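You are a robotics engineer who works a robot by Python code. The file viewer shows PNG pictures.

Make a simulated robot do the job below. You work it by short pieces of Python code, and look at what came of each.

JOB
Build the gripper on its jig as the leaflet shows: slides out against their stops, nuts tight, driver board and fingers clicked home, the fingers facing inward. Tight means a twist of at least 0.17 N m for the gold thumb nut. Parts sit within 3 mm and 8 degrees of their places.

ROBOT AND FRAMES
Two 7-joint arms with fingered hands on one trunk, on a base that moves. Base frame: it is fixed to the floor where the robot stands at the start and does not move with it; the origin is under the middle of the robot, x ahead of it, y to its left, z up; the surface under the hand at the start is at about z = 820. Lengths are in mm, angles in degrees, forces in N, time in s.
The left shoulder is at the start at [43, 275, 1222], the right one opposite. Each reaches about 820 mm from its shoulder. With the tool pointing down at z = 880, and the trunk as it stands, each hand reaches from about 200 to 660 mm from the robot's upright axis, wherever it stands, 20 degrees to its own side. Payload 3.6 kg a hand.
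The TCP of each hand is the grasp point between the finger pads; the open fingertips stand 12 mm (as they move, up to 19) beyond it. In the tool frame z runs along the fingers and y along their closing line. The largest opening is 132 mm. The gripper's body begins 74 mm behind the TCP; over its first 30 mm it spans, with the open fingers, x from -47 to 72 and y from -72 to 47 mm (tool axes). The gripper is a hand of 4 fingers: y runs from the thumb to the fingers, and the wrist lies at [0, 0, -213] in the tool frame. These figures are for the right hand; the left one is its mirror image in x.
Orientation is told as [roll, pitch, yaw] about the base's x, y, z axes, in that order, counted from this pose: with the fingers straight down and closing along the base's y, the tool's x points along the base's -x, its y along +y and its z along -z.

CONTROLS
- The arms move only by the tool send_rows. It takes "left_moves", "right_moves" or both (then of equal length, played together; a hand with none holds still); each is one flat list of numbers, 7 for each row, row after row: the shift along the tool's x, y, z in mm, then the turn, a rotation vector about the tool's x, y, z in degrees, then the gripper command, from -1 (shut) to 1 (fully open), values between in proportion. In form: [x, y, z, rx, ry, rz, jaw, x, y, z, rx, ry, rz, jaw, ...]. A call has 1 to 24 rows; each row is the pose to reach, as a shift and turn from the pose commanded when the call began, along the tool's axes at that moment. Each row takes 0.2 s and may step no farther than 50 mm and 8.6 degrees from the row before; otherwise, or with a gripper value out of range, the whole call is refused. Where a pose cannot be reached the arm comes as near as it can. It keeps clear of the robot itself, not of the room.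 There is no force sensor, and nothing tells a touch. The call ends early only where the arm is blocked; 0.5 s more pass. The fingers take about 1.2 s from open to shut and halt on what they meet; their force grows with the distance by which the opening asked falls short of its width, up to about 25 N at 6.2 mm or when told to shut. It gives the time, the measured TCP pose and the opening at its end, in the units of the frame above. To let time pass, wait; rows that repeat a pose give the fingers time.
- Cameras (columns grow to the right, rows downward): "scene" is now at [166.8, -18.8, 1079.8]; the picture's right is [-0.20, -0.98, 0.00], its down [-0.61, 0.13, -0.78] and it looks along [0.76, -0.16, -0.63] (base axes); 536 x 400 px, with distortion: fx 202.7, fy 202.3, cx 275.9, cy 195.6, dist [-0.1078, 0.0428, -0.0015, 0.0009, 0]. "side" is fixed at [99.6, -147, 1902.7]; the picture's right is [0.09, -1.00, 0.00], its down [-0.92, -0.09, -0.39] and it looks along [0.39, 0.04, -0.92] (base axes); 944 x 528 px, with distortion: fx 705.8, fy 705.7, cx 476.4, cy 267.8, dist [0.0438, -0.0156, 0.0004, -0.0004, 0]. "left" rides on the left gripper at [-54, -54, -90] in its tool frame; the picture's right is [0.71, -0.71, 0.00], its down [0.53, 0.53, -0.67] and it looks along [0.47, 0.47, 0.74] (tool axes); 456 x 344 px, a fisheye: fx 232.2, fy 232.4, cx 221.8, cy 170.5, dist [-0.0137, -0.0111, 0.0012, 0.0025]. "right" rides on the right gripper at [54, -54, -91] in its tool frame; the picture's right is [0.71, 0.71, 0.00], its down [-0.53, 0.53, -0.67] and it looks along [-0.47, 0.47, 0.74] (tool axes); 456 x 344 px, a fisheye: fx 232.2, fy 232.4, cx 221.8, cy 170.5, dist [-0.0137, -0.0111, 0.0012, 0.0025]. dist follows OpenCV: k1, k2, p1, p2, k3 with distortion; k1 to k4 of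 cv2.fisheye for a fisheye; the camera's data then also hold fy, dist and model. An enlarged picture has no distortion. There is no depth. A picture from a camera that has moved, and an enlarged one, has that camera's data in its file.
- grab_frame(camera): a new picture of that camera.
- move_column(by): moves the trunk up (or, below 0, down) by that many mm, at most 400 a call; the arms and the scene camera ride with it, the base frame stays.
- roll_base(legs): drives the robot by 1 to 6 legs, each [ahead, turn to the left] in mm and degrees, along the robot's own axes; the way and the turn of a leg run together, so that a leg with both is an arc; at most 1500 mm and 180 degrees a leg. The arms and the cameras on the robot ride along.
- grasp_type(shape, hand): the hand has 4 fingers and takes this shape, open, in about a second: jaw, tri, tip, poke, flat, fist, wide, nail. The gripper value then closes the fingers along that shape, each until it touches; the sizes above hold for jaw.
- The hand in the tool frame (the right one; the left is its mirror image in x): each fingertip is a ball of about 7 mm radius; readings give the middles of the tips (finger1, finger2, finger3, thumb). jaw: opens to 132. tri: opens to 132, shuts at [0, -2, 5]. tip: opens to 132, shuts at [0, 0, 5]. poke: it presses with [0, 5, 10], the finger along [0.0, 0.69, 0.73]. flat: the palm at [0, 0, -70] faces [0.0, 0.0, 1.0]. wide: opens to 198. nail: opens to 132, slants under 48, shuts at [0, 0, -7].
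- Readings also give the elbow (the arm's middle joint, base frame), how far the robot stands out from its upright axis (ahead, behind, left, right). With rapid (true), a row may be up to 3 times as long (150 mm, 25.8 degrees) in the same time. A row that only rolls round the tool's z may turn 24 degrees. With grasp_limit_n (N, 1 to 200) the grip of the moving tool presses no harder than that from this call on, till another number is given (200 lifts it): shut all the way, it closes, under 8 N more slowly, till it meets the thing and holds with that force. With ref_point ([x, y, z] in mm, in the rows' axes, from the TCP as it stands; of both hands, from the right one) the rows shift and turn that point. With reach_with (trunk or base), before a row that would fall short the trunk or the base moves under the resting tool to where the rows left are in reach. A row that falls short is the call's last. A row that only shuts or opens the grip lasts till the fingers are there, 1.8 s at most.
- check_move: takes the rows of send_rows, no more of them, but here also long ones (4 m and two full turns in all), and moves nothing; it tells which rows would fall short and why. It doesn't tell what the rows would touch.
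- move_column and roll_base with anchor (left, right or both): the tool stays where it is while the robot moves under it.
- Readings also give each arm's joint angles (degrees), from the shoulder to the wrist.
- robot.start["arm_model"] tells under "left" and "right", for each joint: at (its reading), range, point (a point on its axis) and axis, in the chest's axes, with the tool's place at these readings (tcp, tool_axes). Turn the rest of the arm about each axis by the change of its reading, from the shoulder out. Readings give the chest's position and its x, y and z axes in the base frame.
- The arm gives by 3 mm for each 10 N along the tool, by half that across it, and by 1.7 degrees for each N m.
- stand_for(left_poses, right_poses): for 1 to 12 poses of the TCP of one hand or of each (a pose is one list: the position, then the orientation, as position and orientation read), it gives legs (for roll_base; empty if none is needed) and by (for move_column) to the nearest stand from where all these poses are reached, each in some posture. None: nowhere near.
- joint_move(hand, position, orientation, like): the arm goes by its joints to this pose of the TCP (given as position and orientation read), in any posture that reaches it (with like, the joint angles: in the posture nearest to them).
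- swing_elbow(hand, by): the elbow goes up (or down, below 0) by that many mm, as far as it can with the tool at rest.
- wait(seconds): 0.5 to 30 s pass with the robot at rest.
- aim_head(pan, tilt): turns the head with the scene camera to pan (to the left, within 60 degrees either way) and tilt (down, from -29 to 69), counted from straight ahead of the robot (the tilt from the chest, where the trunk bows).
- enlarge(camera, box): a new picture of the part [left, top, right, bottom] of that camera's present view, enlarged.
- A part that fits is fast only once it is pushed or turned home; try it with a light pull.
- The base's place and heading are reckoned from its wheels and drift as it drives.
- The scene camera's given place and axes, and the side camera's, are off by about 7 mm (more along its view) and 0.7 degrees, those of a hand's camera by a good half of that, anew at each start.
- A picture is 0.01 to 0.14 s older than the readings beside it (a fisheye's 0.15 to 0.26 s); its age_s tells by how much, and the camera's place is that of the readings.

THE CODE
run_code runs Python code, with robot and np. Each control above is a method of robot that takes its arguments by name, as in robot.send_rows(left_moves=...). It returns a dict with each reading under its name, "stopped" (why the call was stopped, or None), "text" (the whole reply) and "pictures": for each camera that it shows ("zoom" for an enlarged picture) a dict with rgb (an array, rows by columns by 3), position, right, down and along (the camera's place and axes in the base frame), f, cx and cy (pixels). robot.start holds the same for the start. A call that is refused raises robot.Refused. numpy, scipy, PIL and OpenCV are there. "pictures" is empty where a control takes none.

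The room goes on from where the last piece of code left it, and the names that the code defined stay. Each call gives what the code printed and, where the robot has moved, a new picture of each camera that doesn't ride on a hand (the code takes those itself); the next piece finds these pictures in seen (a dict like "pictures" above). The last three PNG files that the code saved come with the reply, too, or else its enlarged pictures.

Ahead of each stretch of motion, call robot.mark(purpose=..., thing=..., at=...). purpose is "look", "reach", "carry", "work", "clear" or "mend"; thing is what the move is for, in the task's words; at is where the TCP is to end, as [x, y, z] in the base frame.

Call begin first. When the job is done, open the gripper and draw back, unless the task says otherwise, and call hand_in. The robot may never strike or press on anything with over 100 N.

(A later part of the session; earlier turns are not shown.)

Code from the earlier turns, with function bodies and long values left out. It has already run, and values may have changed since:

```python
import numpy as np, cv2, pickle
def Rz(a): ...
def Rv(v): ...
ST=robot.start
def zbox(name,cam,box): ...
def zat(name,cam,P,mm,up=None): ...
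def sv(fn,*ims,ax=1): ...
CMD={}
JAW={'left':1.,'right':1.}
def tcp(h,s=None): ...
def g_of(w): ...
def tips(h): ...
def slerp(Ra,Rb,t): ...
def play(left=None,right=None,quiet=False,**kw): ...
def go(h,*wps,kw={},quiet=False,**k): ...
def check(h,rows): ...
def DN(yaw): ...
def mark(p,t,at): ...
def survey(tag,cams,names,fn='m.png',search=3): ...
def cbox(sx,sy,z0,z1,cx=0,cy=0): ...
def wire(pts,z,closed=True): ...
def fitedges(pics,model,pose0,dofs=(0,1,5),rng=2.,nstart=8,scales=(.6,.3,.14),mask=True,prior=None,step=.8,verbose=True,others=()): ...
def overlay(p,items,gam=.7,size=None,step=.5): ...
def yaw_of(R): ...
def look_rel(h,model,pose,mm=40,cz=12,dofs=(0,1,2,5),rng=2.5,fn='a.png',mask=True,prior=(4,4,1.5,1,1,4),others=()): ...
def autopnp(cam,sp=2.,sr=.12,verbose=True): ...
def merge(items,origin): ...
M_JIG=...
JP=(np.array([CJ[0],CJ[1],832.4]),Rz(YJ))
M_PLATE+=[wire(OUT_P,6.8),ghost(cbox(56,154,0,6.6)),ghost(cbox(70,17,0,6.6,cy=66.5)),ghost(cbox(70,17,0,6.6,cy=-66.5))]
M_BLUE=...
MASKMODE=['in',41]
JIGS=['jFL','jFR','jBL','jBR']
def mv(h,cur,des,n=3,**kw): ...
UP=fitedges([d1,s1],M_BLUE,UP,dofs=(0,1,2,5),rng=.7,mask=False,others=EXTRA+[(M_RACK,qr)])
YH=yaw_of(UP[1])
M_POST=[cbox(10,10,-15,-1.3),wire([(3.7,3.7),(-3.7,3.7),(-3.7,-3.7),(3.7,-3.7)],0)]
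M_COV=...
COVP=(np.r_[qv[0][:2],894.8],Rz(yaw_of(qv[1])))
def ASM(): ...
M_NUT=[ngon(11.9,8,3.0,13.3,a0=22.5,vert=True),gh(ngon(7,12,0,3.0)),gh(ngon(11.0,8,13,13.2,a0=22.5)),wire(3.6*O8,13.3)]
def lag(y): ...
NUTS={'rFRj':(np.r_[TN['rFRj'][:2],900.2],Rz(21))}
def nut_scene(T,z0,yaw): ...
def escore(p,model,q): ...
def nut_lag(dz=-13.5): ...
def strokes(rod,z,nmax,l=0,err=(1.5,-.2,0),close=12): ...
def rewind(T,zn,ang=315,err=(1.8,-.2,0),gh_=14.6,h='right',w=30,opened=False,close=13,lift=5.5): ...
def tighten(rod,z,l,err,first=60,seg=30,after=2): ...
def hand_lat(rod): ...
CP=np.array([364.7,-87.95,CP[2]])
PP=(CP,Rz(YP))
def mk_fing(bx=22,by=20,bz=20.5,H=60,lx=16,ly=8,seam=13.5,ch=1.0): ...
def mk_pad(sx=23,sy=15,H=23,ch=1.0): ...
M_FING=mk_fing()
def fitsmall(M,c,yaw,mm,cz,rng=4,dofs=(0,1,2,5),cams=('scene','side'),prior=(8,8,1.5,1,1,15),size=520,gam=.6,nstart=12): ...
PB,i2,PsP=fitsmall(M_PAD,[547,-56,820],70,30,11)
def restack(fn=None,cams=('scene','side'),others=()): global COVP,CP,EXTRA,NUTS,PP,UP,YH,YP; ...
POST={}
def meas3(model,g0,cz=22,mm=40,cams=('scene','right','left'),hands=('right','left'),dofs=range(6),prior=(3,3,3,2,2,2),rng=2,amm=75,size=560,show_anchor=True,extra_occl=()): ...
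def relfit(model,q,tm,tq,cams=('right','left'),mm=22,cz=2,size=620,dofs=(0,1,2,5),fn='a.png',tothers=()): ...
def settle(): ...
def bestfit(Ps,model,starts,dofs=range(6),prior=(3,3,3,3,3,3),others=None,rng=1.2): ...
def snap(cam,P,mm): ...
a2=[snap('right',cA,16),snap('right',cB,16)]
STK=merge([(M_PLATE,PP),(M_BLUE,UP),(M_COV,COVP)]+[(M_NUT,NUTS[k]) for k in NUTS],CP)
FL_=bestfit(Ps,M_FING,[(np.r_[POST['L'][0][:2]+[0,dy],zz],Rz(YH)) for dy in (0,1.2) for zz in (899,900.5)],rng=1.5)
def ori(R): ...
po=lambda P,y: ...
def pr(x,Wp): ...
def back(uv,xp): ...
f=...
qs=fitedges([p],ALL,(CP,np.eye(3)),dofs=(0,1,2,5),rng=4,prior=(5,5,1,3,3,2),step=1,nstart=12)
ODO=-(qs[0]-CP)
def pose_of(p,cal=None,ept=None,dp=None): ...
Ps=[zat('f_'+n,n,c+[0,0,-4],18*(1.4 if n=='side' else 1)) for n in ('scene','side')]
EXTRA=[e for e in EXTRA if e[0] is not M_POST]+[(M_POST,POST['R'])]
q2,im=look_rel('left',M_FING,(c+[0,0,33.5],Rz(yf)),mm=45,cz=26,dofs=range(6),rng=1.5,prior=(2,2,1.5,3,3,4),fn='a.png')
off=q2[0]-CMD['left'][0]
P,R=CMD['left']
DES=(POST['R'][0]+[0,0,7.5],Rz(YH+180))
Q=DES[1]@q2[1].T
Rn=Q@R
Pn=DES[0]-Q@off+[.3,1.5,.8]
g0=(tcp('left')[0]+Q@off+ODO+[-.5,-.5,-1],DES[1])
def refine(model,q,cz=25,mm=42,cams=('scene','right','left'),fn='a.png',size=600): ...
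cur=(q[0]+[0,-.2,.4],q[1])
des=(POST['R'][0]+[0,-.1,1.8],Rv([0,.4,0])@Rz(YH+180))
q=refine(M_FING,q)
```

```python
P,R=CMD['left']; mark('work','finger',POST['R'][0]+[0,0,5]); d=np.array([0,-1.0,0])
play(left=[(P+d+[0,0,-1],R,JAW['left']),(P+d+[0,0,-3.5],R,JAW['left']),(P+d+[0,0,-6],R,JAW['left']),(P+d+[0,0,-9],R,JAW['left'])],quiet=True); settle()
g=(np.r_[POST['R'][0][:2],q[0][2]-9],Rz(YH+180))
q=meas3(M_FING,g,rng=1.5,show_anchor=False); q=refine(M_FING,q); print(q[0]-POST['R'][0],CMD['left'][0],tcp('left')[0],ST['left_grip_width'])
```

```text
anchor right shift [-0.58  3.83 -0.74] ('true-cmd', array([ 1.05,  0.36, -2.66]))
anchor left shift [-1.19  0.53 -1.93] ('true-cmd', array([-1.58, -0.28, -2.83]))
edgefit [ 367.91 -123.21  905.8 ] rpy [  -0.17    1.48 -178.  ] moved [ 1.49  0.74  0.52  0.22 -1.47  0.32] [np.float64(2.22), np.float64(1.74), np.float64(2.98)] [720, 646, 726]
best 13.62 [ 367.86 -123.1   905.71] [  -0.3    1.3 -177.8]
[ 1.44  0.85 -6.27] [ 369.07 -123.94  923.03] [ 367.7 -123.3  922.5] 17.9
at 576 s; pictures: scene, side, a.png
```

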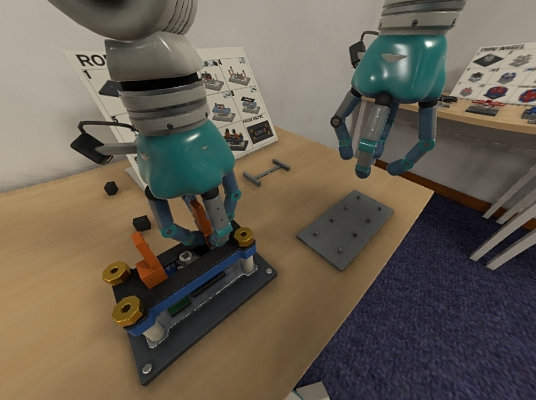

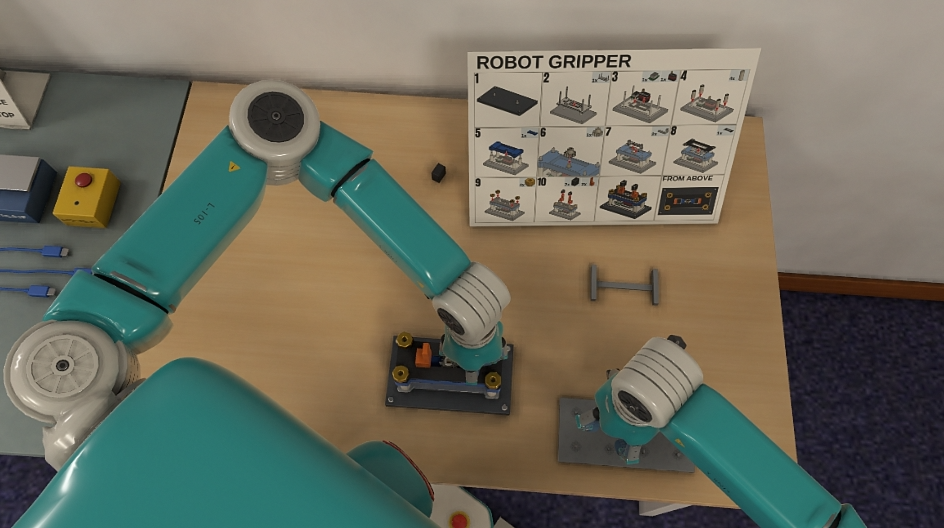

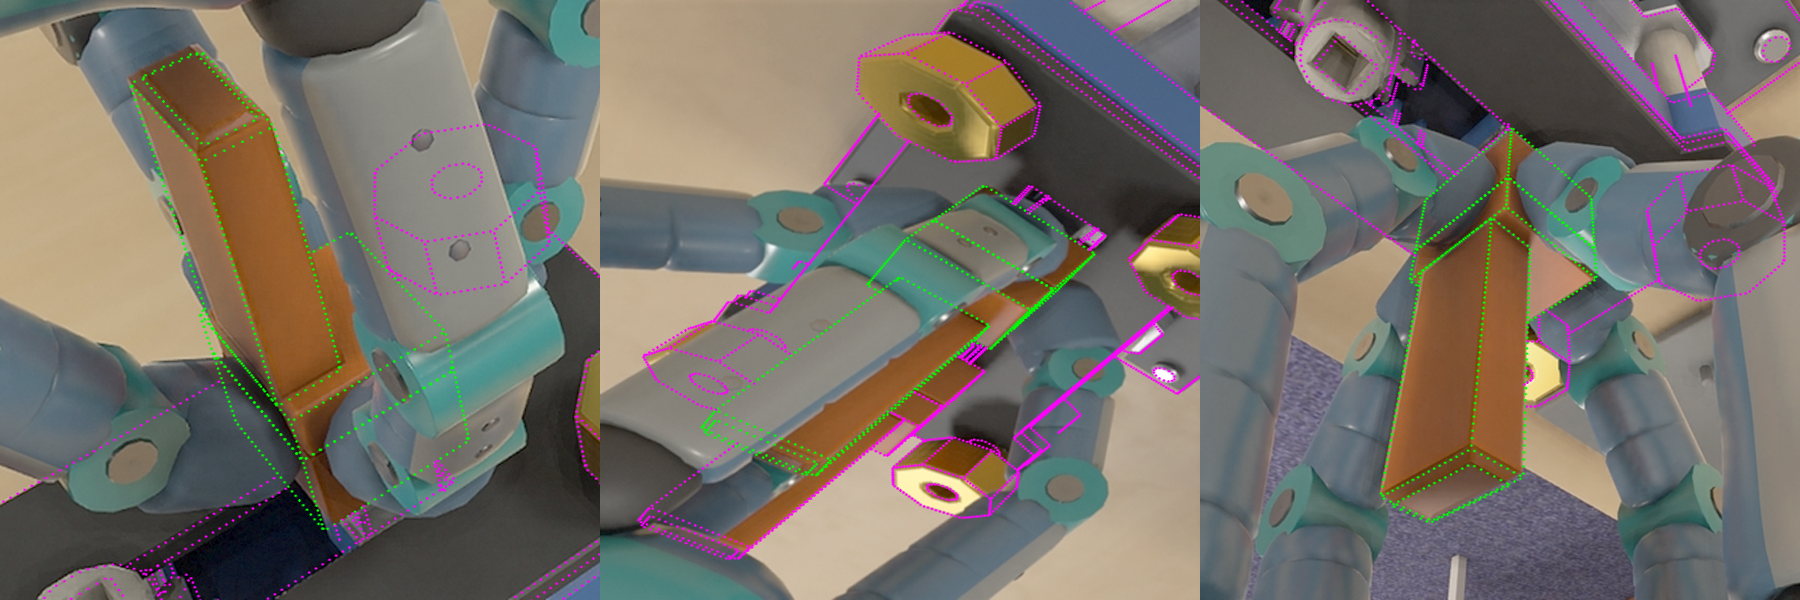

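```python
P,R=CMD['left']; d=np.array([-1.0,-.8,0])
play(left=[(P+d+[0,0,-3],R,-1),(P+d+[0,0,-6.5],R,-1),(P+d+[0,0,-10],R,-1),(P+d+[0,0,-13.2],R,-1)],quiet=True); settle()
g=(np.r_[POST['R'][0][:2],900.3],Rz(YH+180))
q=meas3(M_FING,g,rng=1.5,show_anchor=False); q=refine(M_FING,q); print(q[0]-POST['R'][0],CMD['left'][0],tcp('left')[0],ST['left_grip_width'],tips('left').round(1).tolist())
```

```text
anchor right shift [-0.55  2.41 -0.6 ] ('true-cmd', array([ 0.4 ,  1.52, -3.15]))
anchor left shift [-0.77  0.52 -0.55] ('true-cmd', array([-0.77, -0.27,  5.77]))
edgefit [ 366.79 -124.76  900.65] rpy [   0.38    1.18 -178.28] moved [ 0.37 -0.81  0.35 -0.35 -1.19  0.04] [np.float64(2.88), np.float64(1.94), np.float64(3.02)] [707, 715, 679]
best 15.05 [ 366.85 -124.75  900.77] [   0.4    1.2 -178.2]
[  0.44  -0.8  -11.21] [ 368.07 -124.74  909.83] [ 367.1 -123.8  915.8] 18.6 [[-10.0, 0.4, 3.4], [0.0, 12.2, 2.5], [11.0, -0.4, 2.6], [-0.2, -11.0, 3.1]]
at 578 s; pictures: scene, side, a.png
```

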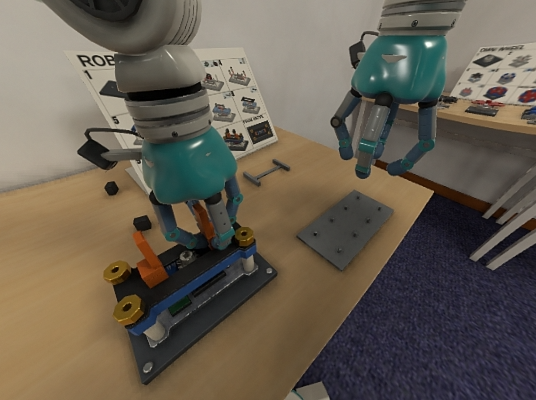

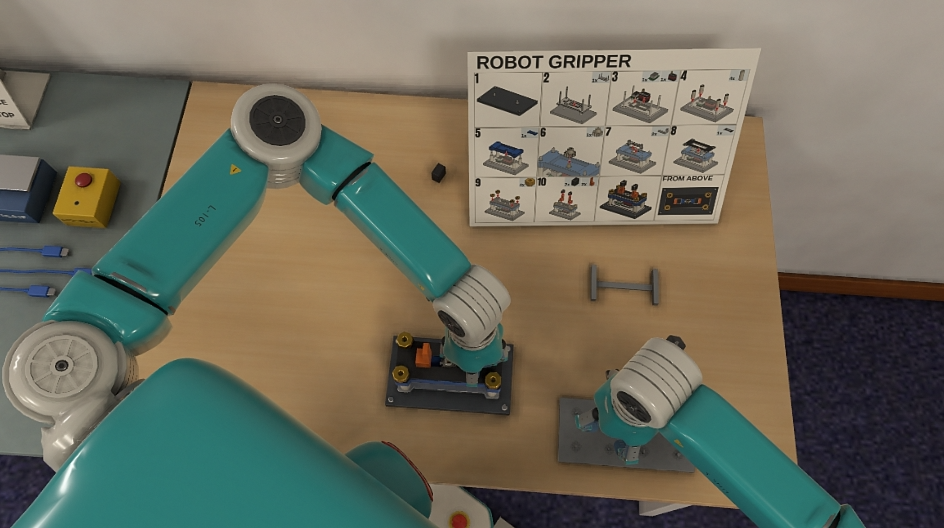

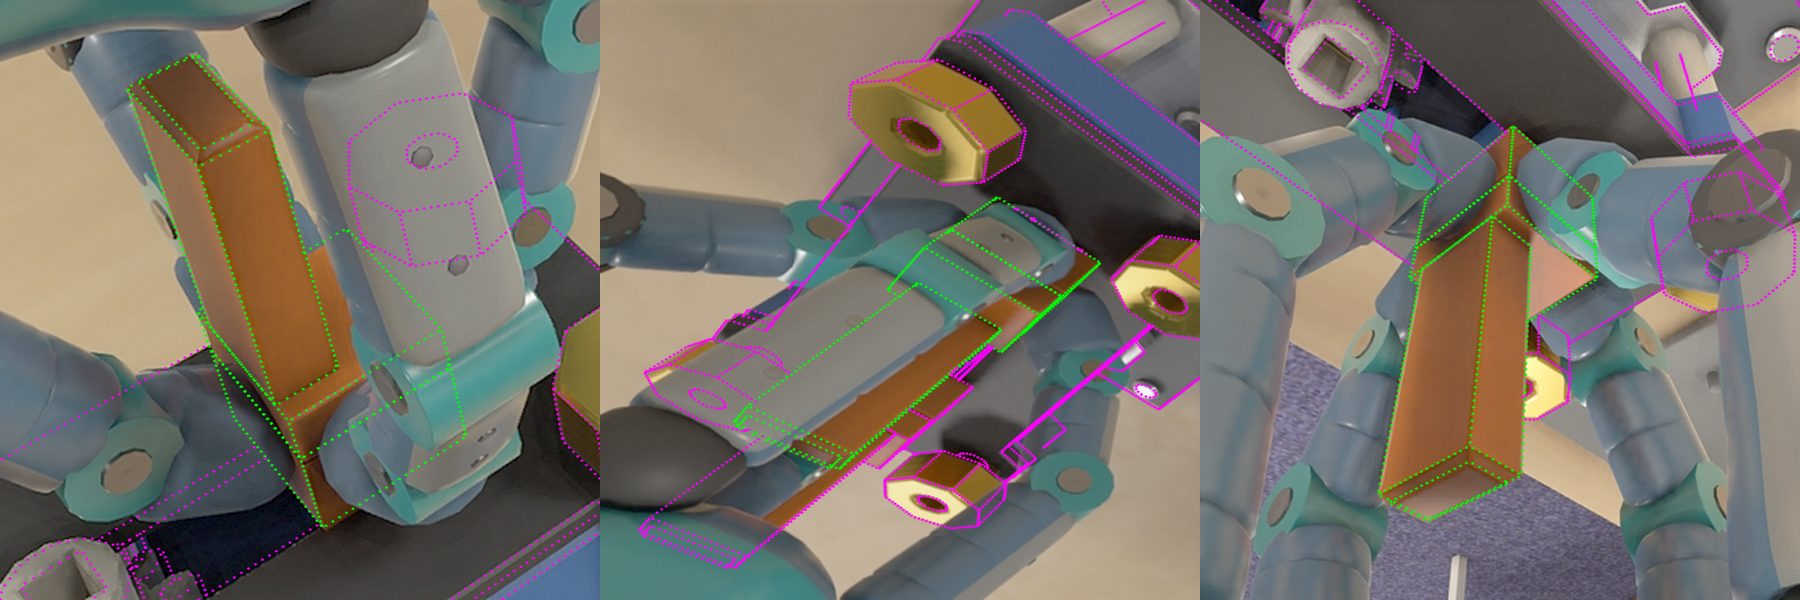

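```python
P,R=CMD['left']; cA=np.r_[POST['R'][0][:2],903]+[-8,-8,0]; a1=snap('right',cA,18)
play(left=[(P+[0,-.4,4],R,-1),(P+[0,-.8,8],R,-1),(P+[0,-.8,11.6],R,-1)],quiet=True); settle()
print(CMD['left'][0],tcp('left')[0],ST['left_grip_width'],tips('left').round(1).tolist())
a2=snap('right',cA,18); sv('a.png',f(a1),f(a2))
MASKMODE[:]=['all',0]
survey('s',['scene'],JIGS,search=1.5,fn=None); autopnp('scene')
STK=merge([(M_PLATE,PP),(M_BLUE,UP),(M_COV,COVP),(M_FING,FL_)]+[(M_NUT,NUTS[k]) for k in NUTS],CP)
Ps=[zat('k_'+k,k,CP+[0,0,40],115) for k in ('scene','side')]
qs=fitedges(Ps,STK,(CP,np.eye(3)),dofs=range(6),rng=2.5,prior=(3,3,3,3,3,3),others=[(M_JIG,JP)],step=1,nstart=4)
Ps=[zat('k_scene','scene',q[0]+[0,0,26],48)]
q5=bestfit(Ps,M_FING,[(q[0]+[0,0,dz],q[1]) for dz in (0,1.5,3)],dofs=(1,2,3),rng=1)
sv('b.png',overlay(Ps[0],[(M_FING,q5),(STK,qs)],gam=.6,size=600,step=1))
```

```text
[ 368.07 -125.54  921.43] [ 366.4 -124.6  916.9] 18.6 [[-10.0, 0.4, 3.4], [-0.5, 11.4, 3.6], [11.0, -0.4, 2.6], [-0.4, -11.3, 1.7]]
Traceback (most recent call last):
  File "code263", line 4, in <module>
    a2=snap('right',cA,18); sv('a.png',f(a1),f(a2))
                                       ~^^^^
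  File "code251", line 5, in <lambda>
    Q=Rz(-dl); f=lambda P:B0+Q@(P-B0)   # same as turning the world the other way
                                ~^~~
TypeError: unsupported operand type(s) for -: 'dict' and 'float'
at 579 s; pictures: scene, side, 5762_zoom.png, 5766_zoom.png
```

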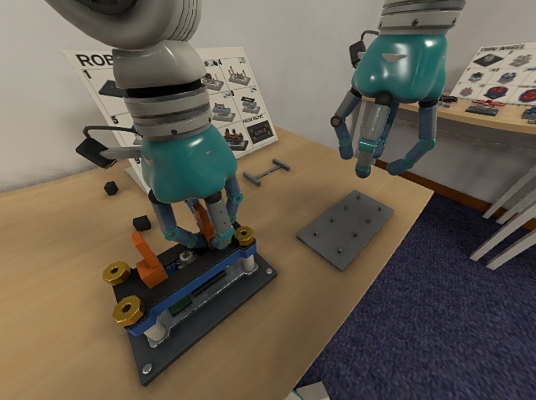

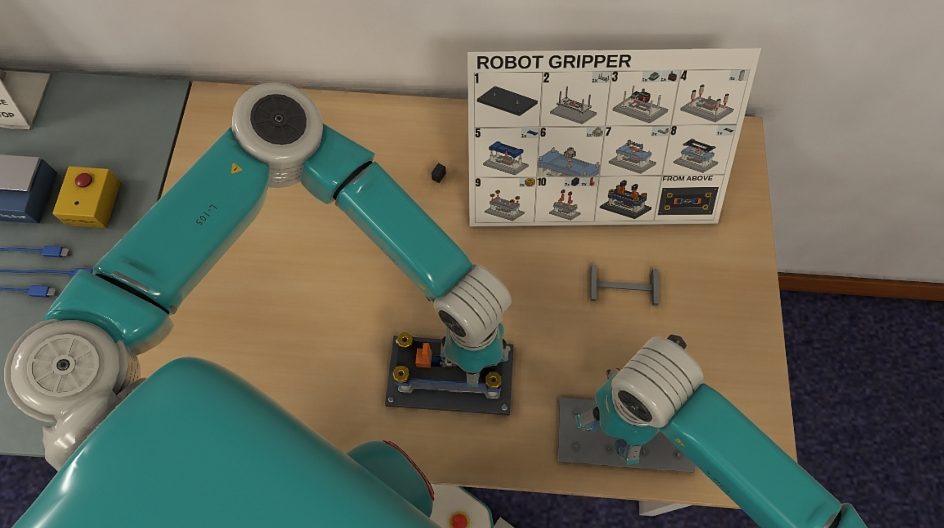

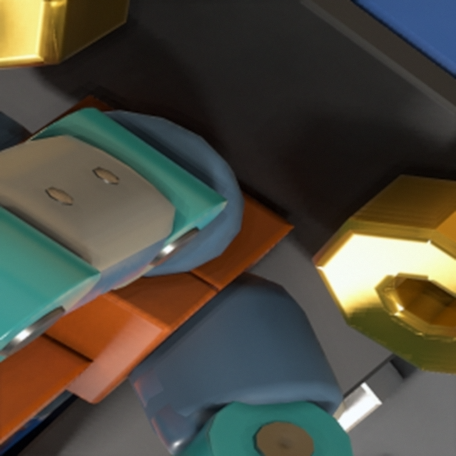

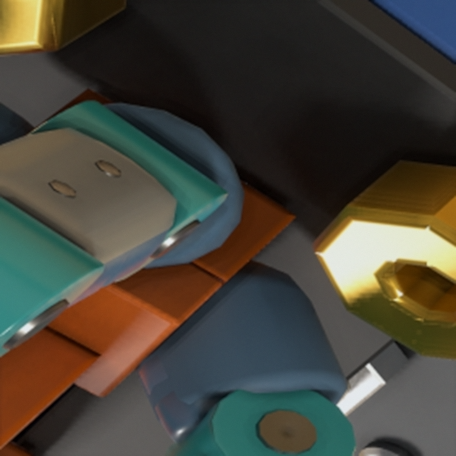

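```python
MASKMODE[:]=['all',0]
survey('s',['scene'],JIGS,search=1.5,fn=None); autopnp('scene')
STK=merge([(M_PLATE,PP),(M_BLUE,UP),(M_COV,COVP),(M_FING,FL_)]+[(M_NUT,NUTS[k]) for k in NUTS],CP)
Ps=[zat('k_'+k,k,CP+[0,0,40],115) for k in ('scene','side')]
qs=fitedges(Ps,STK,(CP,np.eye(3)),dofs=range(6),rng=2.5,prior=(3,3,3,3,3,3),others=[(M_JIG,JP)],step=1,nstart=4)
Ps=[zat('k_scene','scene',q[0]+[0,0,26],48)]
q5=bestfit(Ps,M_FING,[(q[0]+[0,0,dz],q[1]) for dz in (0,1.5,3)],dofs=(1,2,3),rng=1)
sv('b.png',overlay(Ps[0],[(M_FING,q5),(STK,qs)],gam=.6,size=600,step=1))
```

```text
pnp scene dp [ 0.15  0.07 -0.09  0.02 -0.   -0.02] +- [0.25 0.26 0.3 ] used {'jFL': 0.6, 'jFR': 0.6}
edgefit [364.55 -88.48 833.35] rpy [-0.62  0.13  0.1 ] moved [ 0.   -1.21  0.7  -0.62  0.13  0.1 ] [np.float64(3.32), np.float64(3.15)] [2002, 2099]
best 5.16 [ 366.85 -125.44  901.18] [   0.2    1.2 -178.2]
at 579 s; pictures: b.png
```

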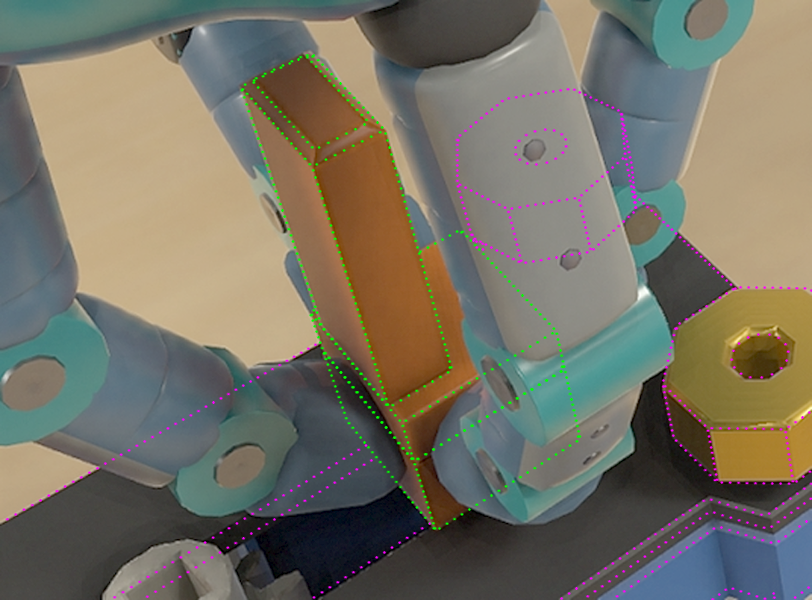

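```python
P,R=CMD['left']; Pd=np.array([368.0,-125.3,915.8])
play(left=[(Pd+[0,0,2],R,-1),(Pd,R,-1)],quiet=True)
mark('clear','finger',[470,-100,1000]); play(left=[(Pd,R,g_of(30))],quiet=True,grasp_limit_n=200)
go('left',(Pd+[0,0,70],DN(91.5),g_of(32)),([500,-60,995],DN(80),g_of(38)),v=38,blend=12)
settle(); survey('s',['scene'],JIGS,search=1.5,fn=None); autopnp('scene')
EXTRA=[e for e in EXTRA if e[0] is not M_POST and e[0] is not M_FING]
restack()
def fit_fingers(show=True):
    global FL_,FR_,EXTRA
    EXTRA=[e for e in EXTRA if e[0] is not M_FING]; out=[]; ims=[]
    for s,y in ((1,0),(-1,180)):
        c=UP[0]+UP[1]@[0,s*36.4,0]; c[2]=900.4
        Ps=[zat('k_'+k,k,c+[0,0,28],46) for k in ('scene','side')]
        q=bestfit(Ps,M_FING,[(c+[0,dy,dz],Rz(YH+y)) for dy in (-.6,.6) for dz in (-.5,.7)],rng=1.2); print(UP[1].T@(q[0]-UP[0])); out.append(q)
        ims+=[overlay(p,[(M_FING,q)],gam=.6,size=480,step=.9)[:,90:550] for p in Ps]
    FL_,FR_=out; EXTRA+=[(M_FING,FL_),(M_FING,FR_)]
    if show: sv('a.png',*ims)
fit_fingers()
sv('b.png',overlay(zbox('x','scene',[50,30,190,215]),[],size=800))
```

```text
left t=583.0 P [499.6 -59.3 994.4] o [ 0.2 -0.1 80.2] meas-cmd [-0.4  0.7 -0.6] [0.13 0.18 0.2 ] w 36.9 q [ 90  49 -87 107 -85  76  94]
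pnp scene dp [ 0.12  0.06 -0.17  0.01 -0.   -0.02] +- [0.25 0.26 0.3 ] used {'jFL': 0.5, 'jFR': 0.5}
edgefit [364.73 -88.32 832.65] rpy [0.   0.   0.21] moved [ 0.19 -1.06  0.    0.    0.    0.21] [np.float64(3.06), np.float64(3.07)] [1674, 2063]
CP [364.73 -88.32 832.65] YP 1.74 UP [365.23 -89.11 878.5 ] YH 1.89
best 15.66 [364.   -52.58 900.19] [-0.  -0.   1.7]
[-0.03 36.55 21.69]
best 17.88 [ 365.73 -125.76  900.4 ] [   0.     0.1 -178. ]
[ -0.71 -36.65  21.9 ]
at 583 s; pictures: scene, side, a.png, b.png
```

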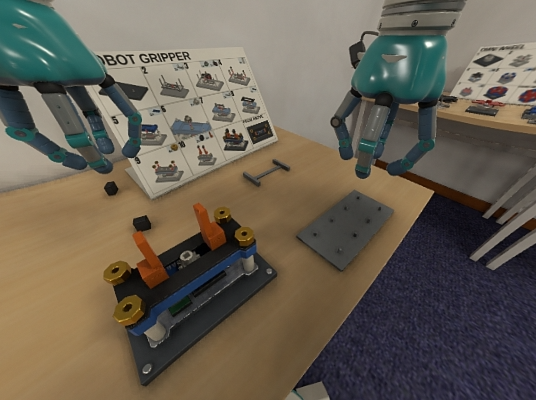

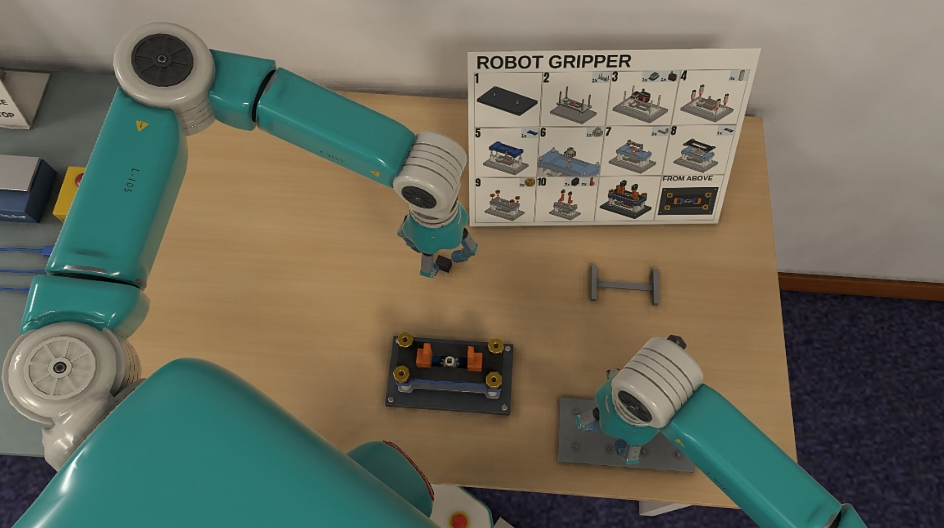

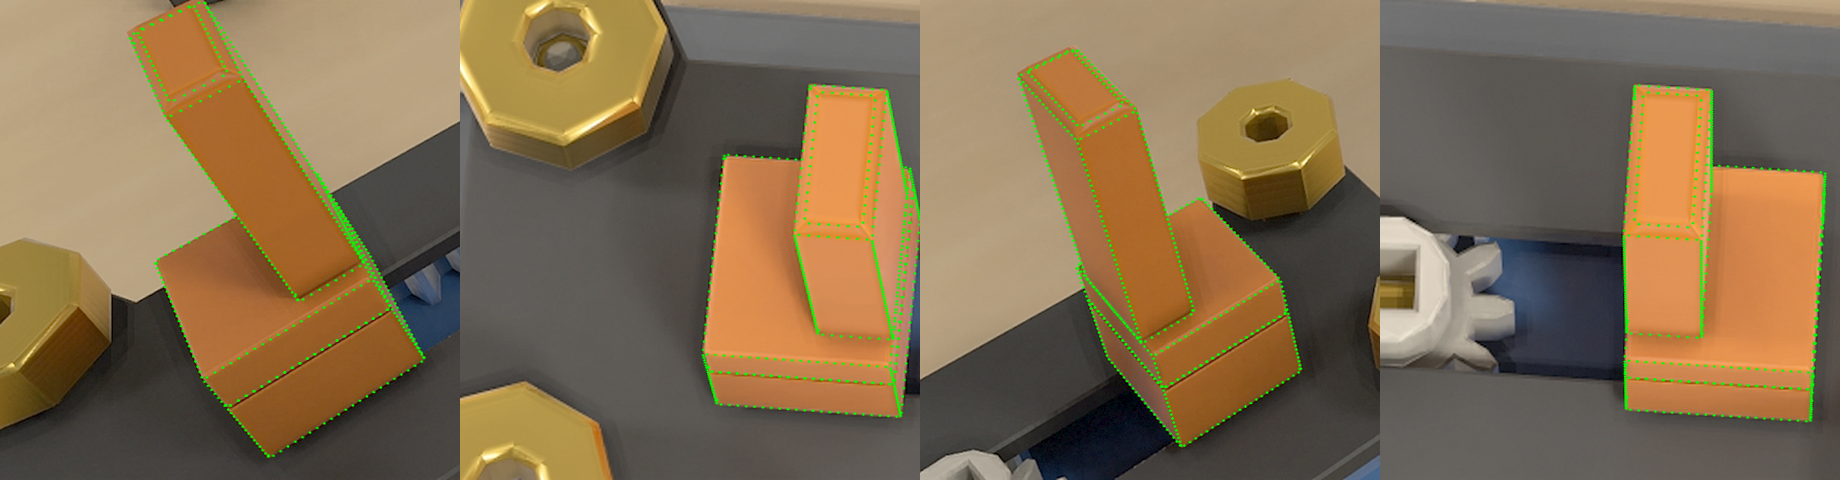

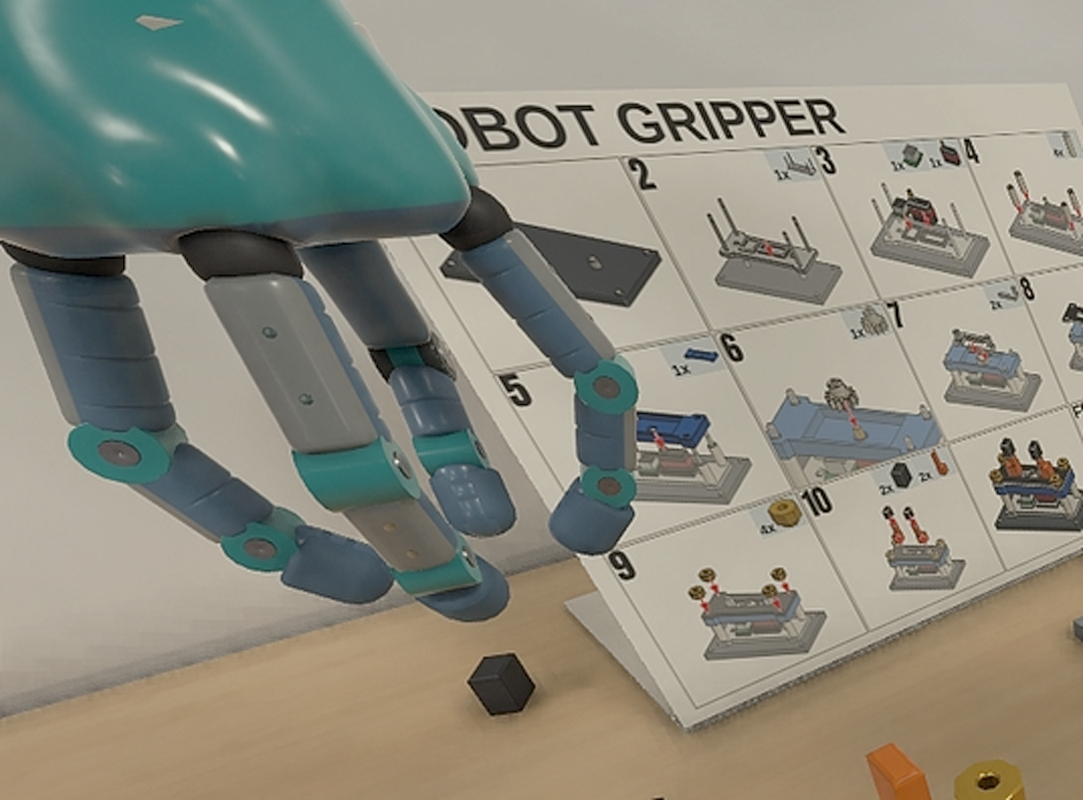

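```python
M_PAD=mk_pad(H=23.6); c=PB[0].copy(); c[2]=820; yp=yaw_of(PB[1]); yh=yp+90
BLD={k:(q[0]+q[1]@[0,-6,60],Rz(YH)) for k,q in (('L',FL_),('R',FR_))}; print(BLD)
check('left',[(c+[0,0,60],DN(yh),0),(c+[0,0,18],DN(yh),0),(c+[-10,0,170],DN(yh-30),0),(BLD['L'][0]+[0,0,45],DN(91.9),0),(BLD['L'][0]+[0,0,-10],DN(91.9),0)])
mark('reach','pad',c+[0,0,18])
go('left',(c+[0,1,80],DN(yh),g_of(40)),(c+[0,1,44],DN(yh),g_of(40)),v=36,w=8.4,blend=12); settle()
q,im=look_rel('left',M_PAD,(c+[0,1,.5],PB[1]),mm=32,cz=12,dofs=(0,1,2,5),rng=3,prior=(4,4,1.5,1,1,4),fn='a.png'); print(q[0]-c,yaw_of(q[1]))
```

```text
{'L': (array([364.14, -58.54, 960.2 ]), array([[ 1.  , -0.03,  0.  ],
       [ 0.03,  1.  ,  0.  ],
       [ 0.  ,  0.  ,  1.  ]])), 'R': (array([ 365.43, -119.73,  960.4 ]), array([[ 1.  , -0.03,  0.  ],
       [ 0.03,  1.  ,  0.  ],
       [ 0.  ,  0.  ,  1.  ]]))}
left 5 rows: every row is in reach
left t=586.3 P [546.2 -54.8 862.9] o [ -0.2  -0.1 163.4] meas-cmd [-0.37  0.28 -1.1 ] [ 0.22  0.04 -0.05] w 38.8 q [ 78  43 -94  92 -94  65 169]
edgefit [547.38 -55.11 822.03] rpy [ 0.    0.   73.03] moved [ 0.81 -0.03  1.53  0.    0.   -0.41] [np.float64(3.61)] [307]
[0.81 0.97 2.03] 73.03276328430599
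at 587 s; pictures: scene, side, a.png
```

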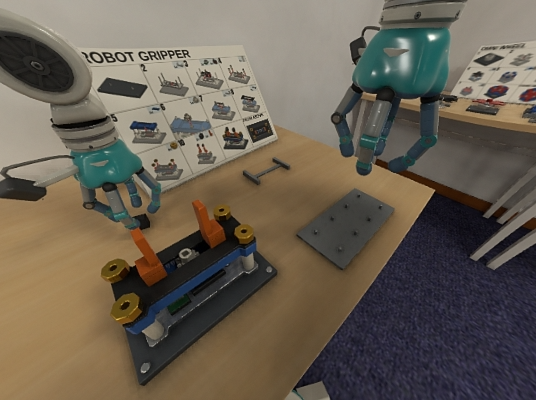

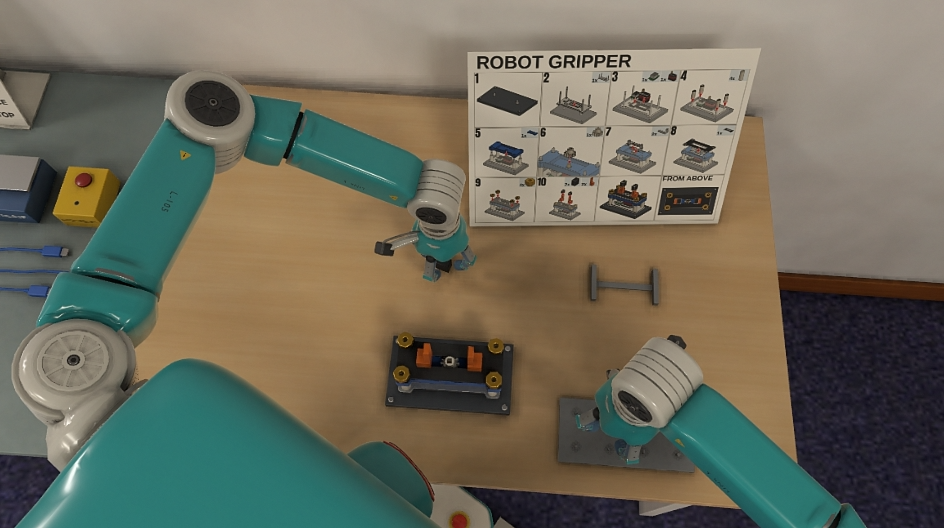

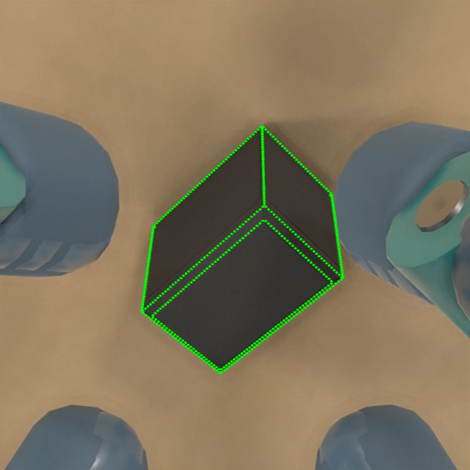

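```python
yp=73.2; c=q[0].copy()
go('left',(c+[0,0,18.2],DN(yp+90),g_of(32)),n=3,quiet=True)
play(left=[(*CMD['left'],g_of(8))]*2,quiet=True,grasp_limit_n=200); print(tips('left').round(1).tolist(),ST['left_grip_width'])
P,R=CMD['left']; mark('carry','pad',BLD['L'][0]+[0,0,22])
play(left=[(P+[0,0,z],R,JAW['left']) for z in (3,9,18,32)],quiet=True)
q2,im=look_rel('left',M_PAD,(c+[0,0,33],Rz(yp)),mm=30,cz=12,dofs=range(6),rng=1.5,prior=(2,2,1.5,3,3,4),fn='a.png'); off=q2[0]-CMD['left'][0]; print(off,ST['left_grip_width'],tips('left').round(1).tolist())
```

```text
[[-10.0, 0.3, 3.7], [-0.1, 14.2, 5.2], [11.8, -0.3, 3.8], [0.0, -13.6, 5.0]] 16.9
edgefit [546.8  -55.43 855.03] rpy [ 1.95 -0.49 73.24] moved [-0.58 -0.32 -0.    1.03  1.73  0.05] [np.float64(3.6)] [205]
[ -0.58  -0.32 -17.2 ] 16.9 [[-10.0, 0.3, 3.7], [-0.1, 14.2, 5.2], [11.8, -0.3, 3.8], [0.0, -13.6, 5.0]]
at 590 s; pictures: scene, side, a.png
```

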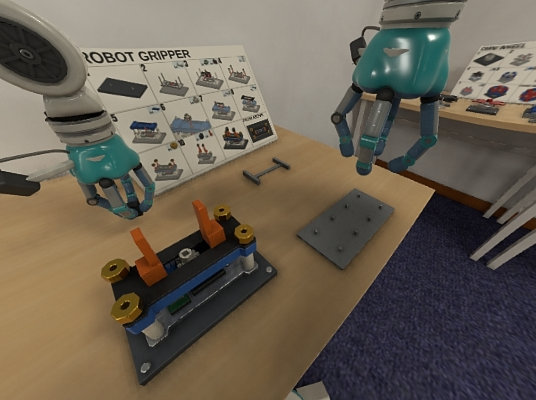

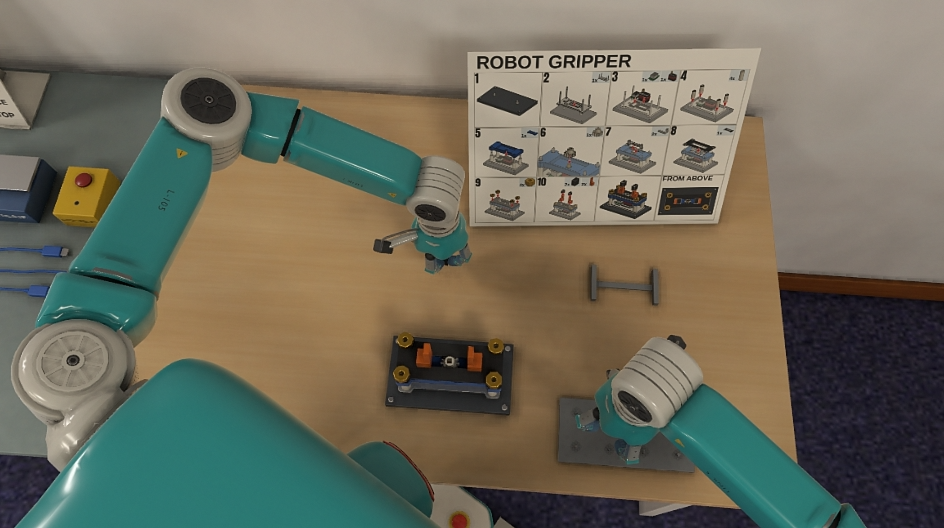

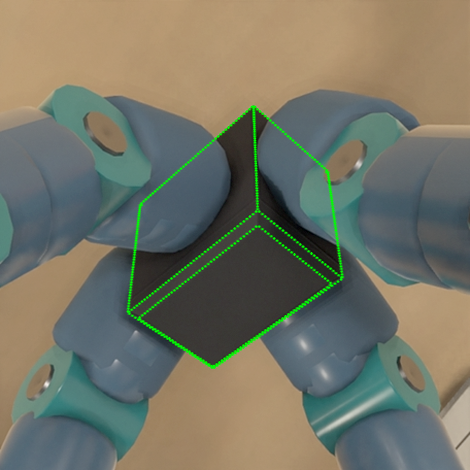

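```python
def pad_carry(k,q2,off,via,yaw_t):
    P,R=CMD['left']; DES=(BLD[k][0]+[0,0,8],Rz(yaw_t)); Rq=slerp(Rz(yaw_of(q2[1])),q2[1],.5); Q=DES[1]@Rq.T; Rn=Q@R; Pn=DES[0]-Q@off+[1.6,1.0,1.5]
    go('left',*[(v,slerp(R,Rn,s)) for v,s in via],(Pn+[35,0,16],Rn),(Pn+[2,0,10],Rn),(Pn,Rn),v=42,blend=22); settle()
    return (tcp('left')[0]+Q@off+ODO+[-.3,0,-1.2],DES[1])
g0=pad_carry('L',q2,off,[([535,-56,975],.4)],YH)
q=meas3(M_PAD,g0,cz=6,mm=30,rng=2.5,amm=70); print(q[0]-BLD['L'][0])
```

```text
left t=593.0 P [365.3 -57.9 986.7] o [ 0.5  0.7 92.3] meas-cmd [-1.  -0.2 -0.2] [0.27 0.27 0.45] w 17.2 q [ 91  40 -88 126 -92  74 135]
anchor right shift [-0.92  3.3  -0.8 ] ('true-cmd', array([ 1.24,  1.09, -3.21]))
anchor left shift [-0.39  0.2  -1.08] ('true-cmd', array([-2.13, -0.36, -0.98]))
edgefit [363.02 -58.43 967.92] rpy [2.31 0.37 1.65] moved [-1.22  0.68 -0.92  2.3   0.44 -0.24] [np.float64(2.41), np.float64(4.85), np.float64(2.17)] [232, 249, 296]
[-1.12  0.11  7.73]
at 593 s; pictures: scene, side, b.png, c.png, a.png
```

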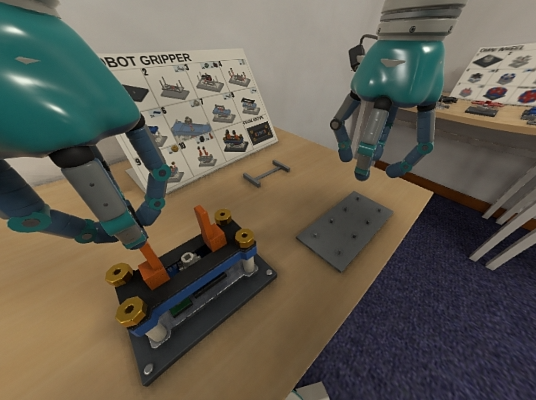

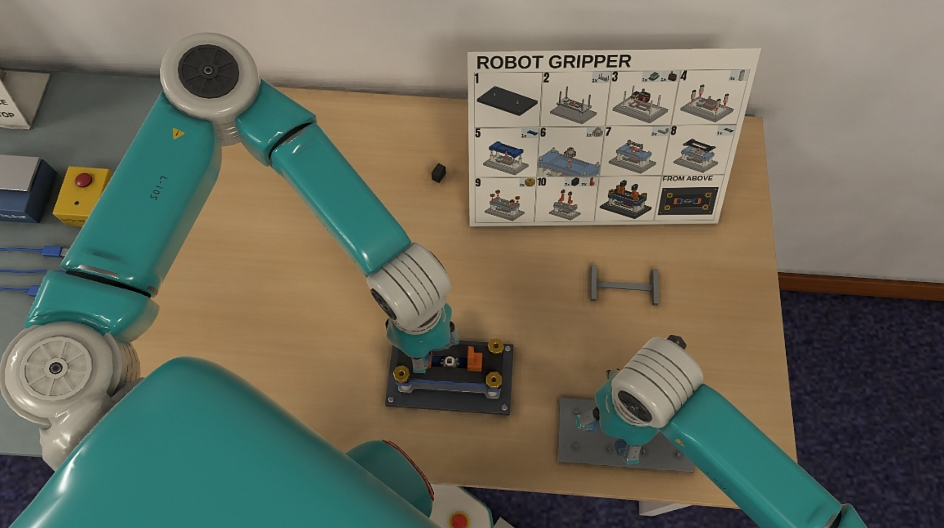

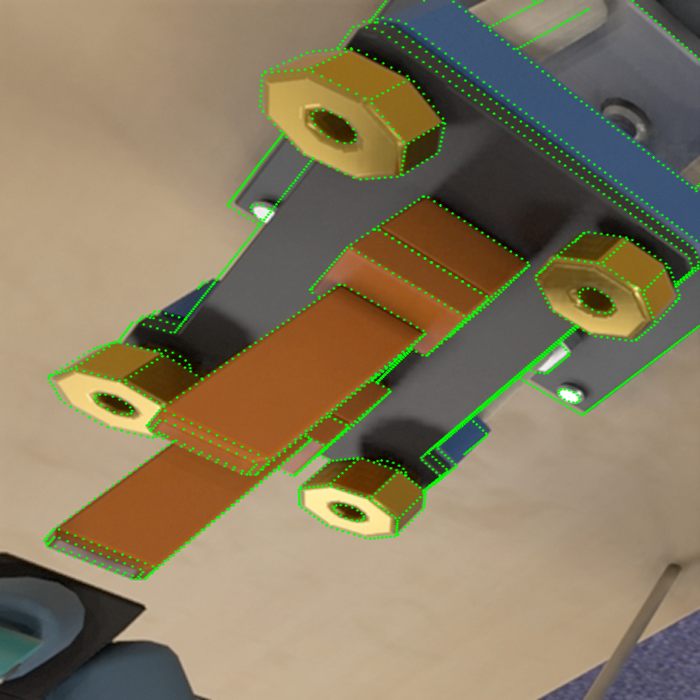

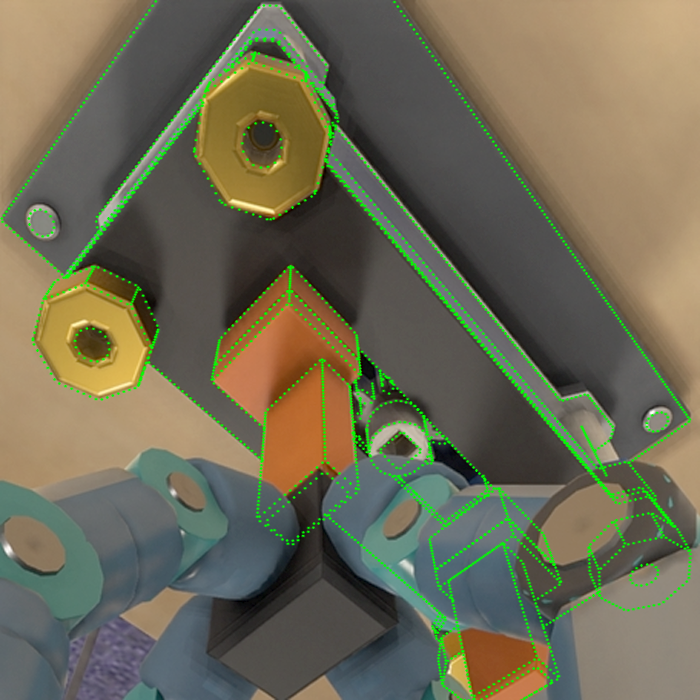

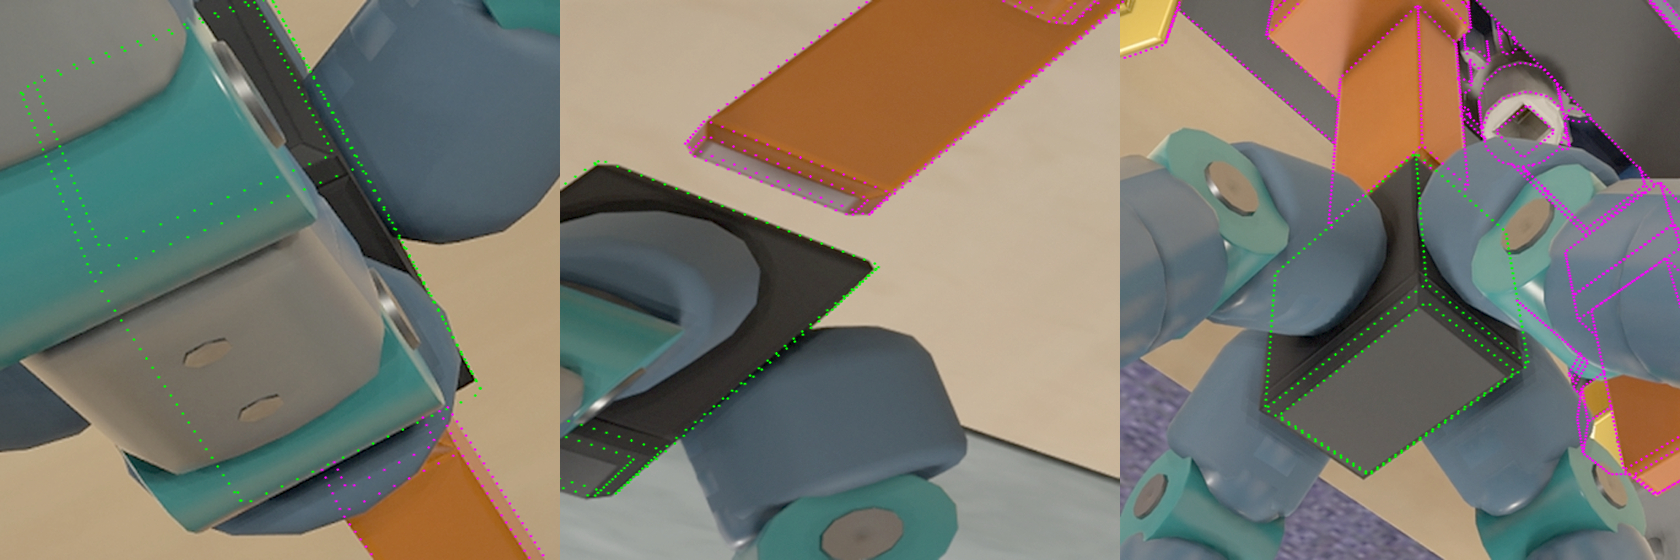

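```python
def mk_pad(sx=23,sy=15,H=23.8,ch=1.0,seam=20.6):
    return [cbox(sx,sy,0,seam),cbox(sx,sy,seam,H-ch),wire([(-sx/2+ch,-sy/2+ch),(sx/2-ch,-sy/2+ch),(sx/2-ch,sy/2-ch),(-sx/2+ch,sy/2-ch)],H)]
M_PAD=mk_pad()
def refine_pad(q,fn='a.png',size=620,cams=('scene','right','left')):
    Ps=[zat('k_'+k,k,q[0]+[0,0,7],{'scene':34,'right':27,'left':27}[k]) for k in cams]
    q=bestfit(Ps,M_PAD,[(q[0]+d,Rv(r)@Rz(yaw_of(q[1]))) for d in (np.zeros(3),np.array([.5,0,.5])) for r in ([0,0,0],[1.5,0,0],[-1,0,0],[1,1.2,0],[1,-1.2,0])],rng=.8,prior=(2,2,2,1.5,1.5,1.5))
    ims=[overlay(p,[(M_PAD,q),(merge(ASM(),CP),(CP,np.eye(3)))],gam=.5,size=size,step=.6) for p in Ps]
    if fn: sv(fn,*[i[:,max(0,(i.shape[1]-size)//2):(i.shape[1]+size)//2] for i in ims])
    return q
q=refine_pad(q); print(q[0]-BLD['L'][0])
```

```text
best 12.51 [363.01 -58.37 967.93] [2.4 0.4 1.4]
[-1.13  0.17  7.73]
at 593 s; pictures: a.png
```

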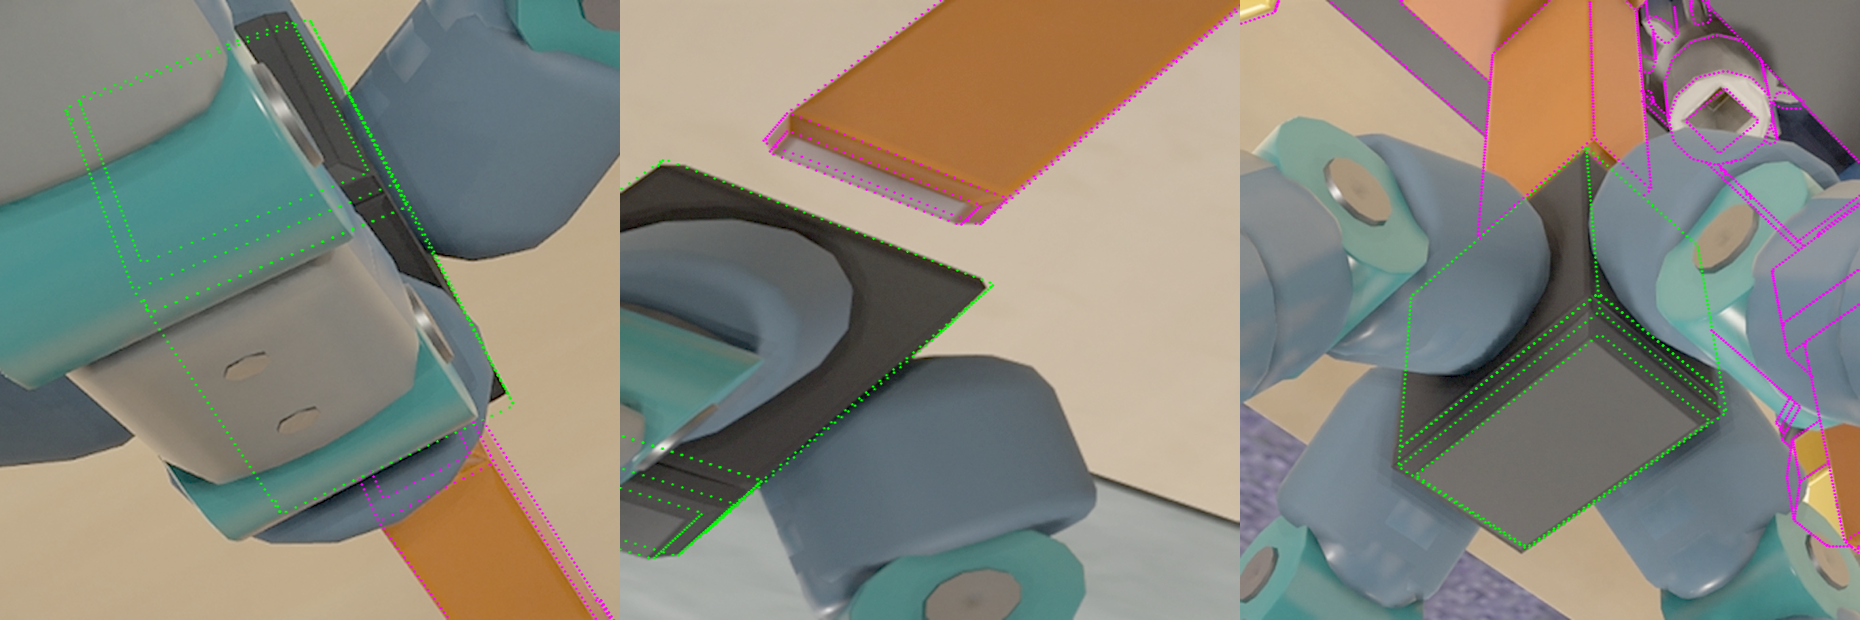

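```python
des=(BLD['L'][0]+[0,0,1.8],Rv([.3,.2,0])@Rz(YH))
mv('left',q,des,n=3,quiet=True); settle()
q=meas3(M_PAD,des,cz=6,mm=30,rng=1.5,amm=70,show_anchor=False); q=refine_pad(q); print(q[0]-BLD['L'][0],CMD['left'][0],tcp('left')[0])
```

```text
anchor right shift [-0.94  1.    0.91] ('true-cmd', array([ 1.22, -1.12, -1.5 ]))
anchor left shift [-0.78  0.05 -2.27] ('true-cmd', array([-1.66, -0.8 , -1.63]))
edgefit [364.73 -58.88 962.46] rpy [ 1.73 -0.22  1.51] moved [ 0.59 -0.33  0.47  1.44 -0.37 -0.38] [np.float64(2.27), np.float64(4.17), np.float64(2.06)] [231, 335, 427]
best 12.82 [364.79 -58.83 962.54] [-1.8 -0.2  1.8]
[ 0.64 -0.29  2.34] [367.34 -57.16 980.96] [366.8 -56.9 979.9]
at 595 s; pictures: scene, side, a.png
```

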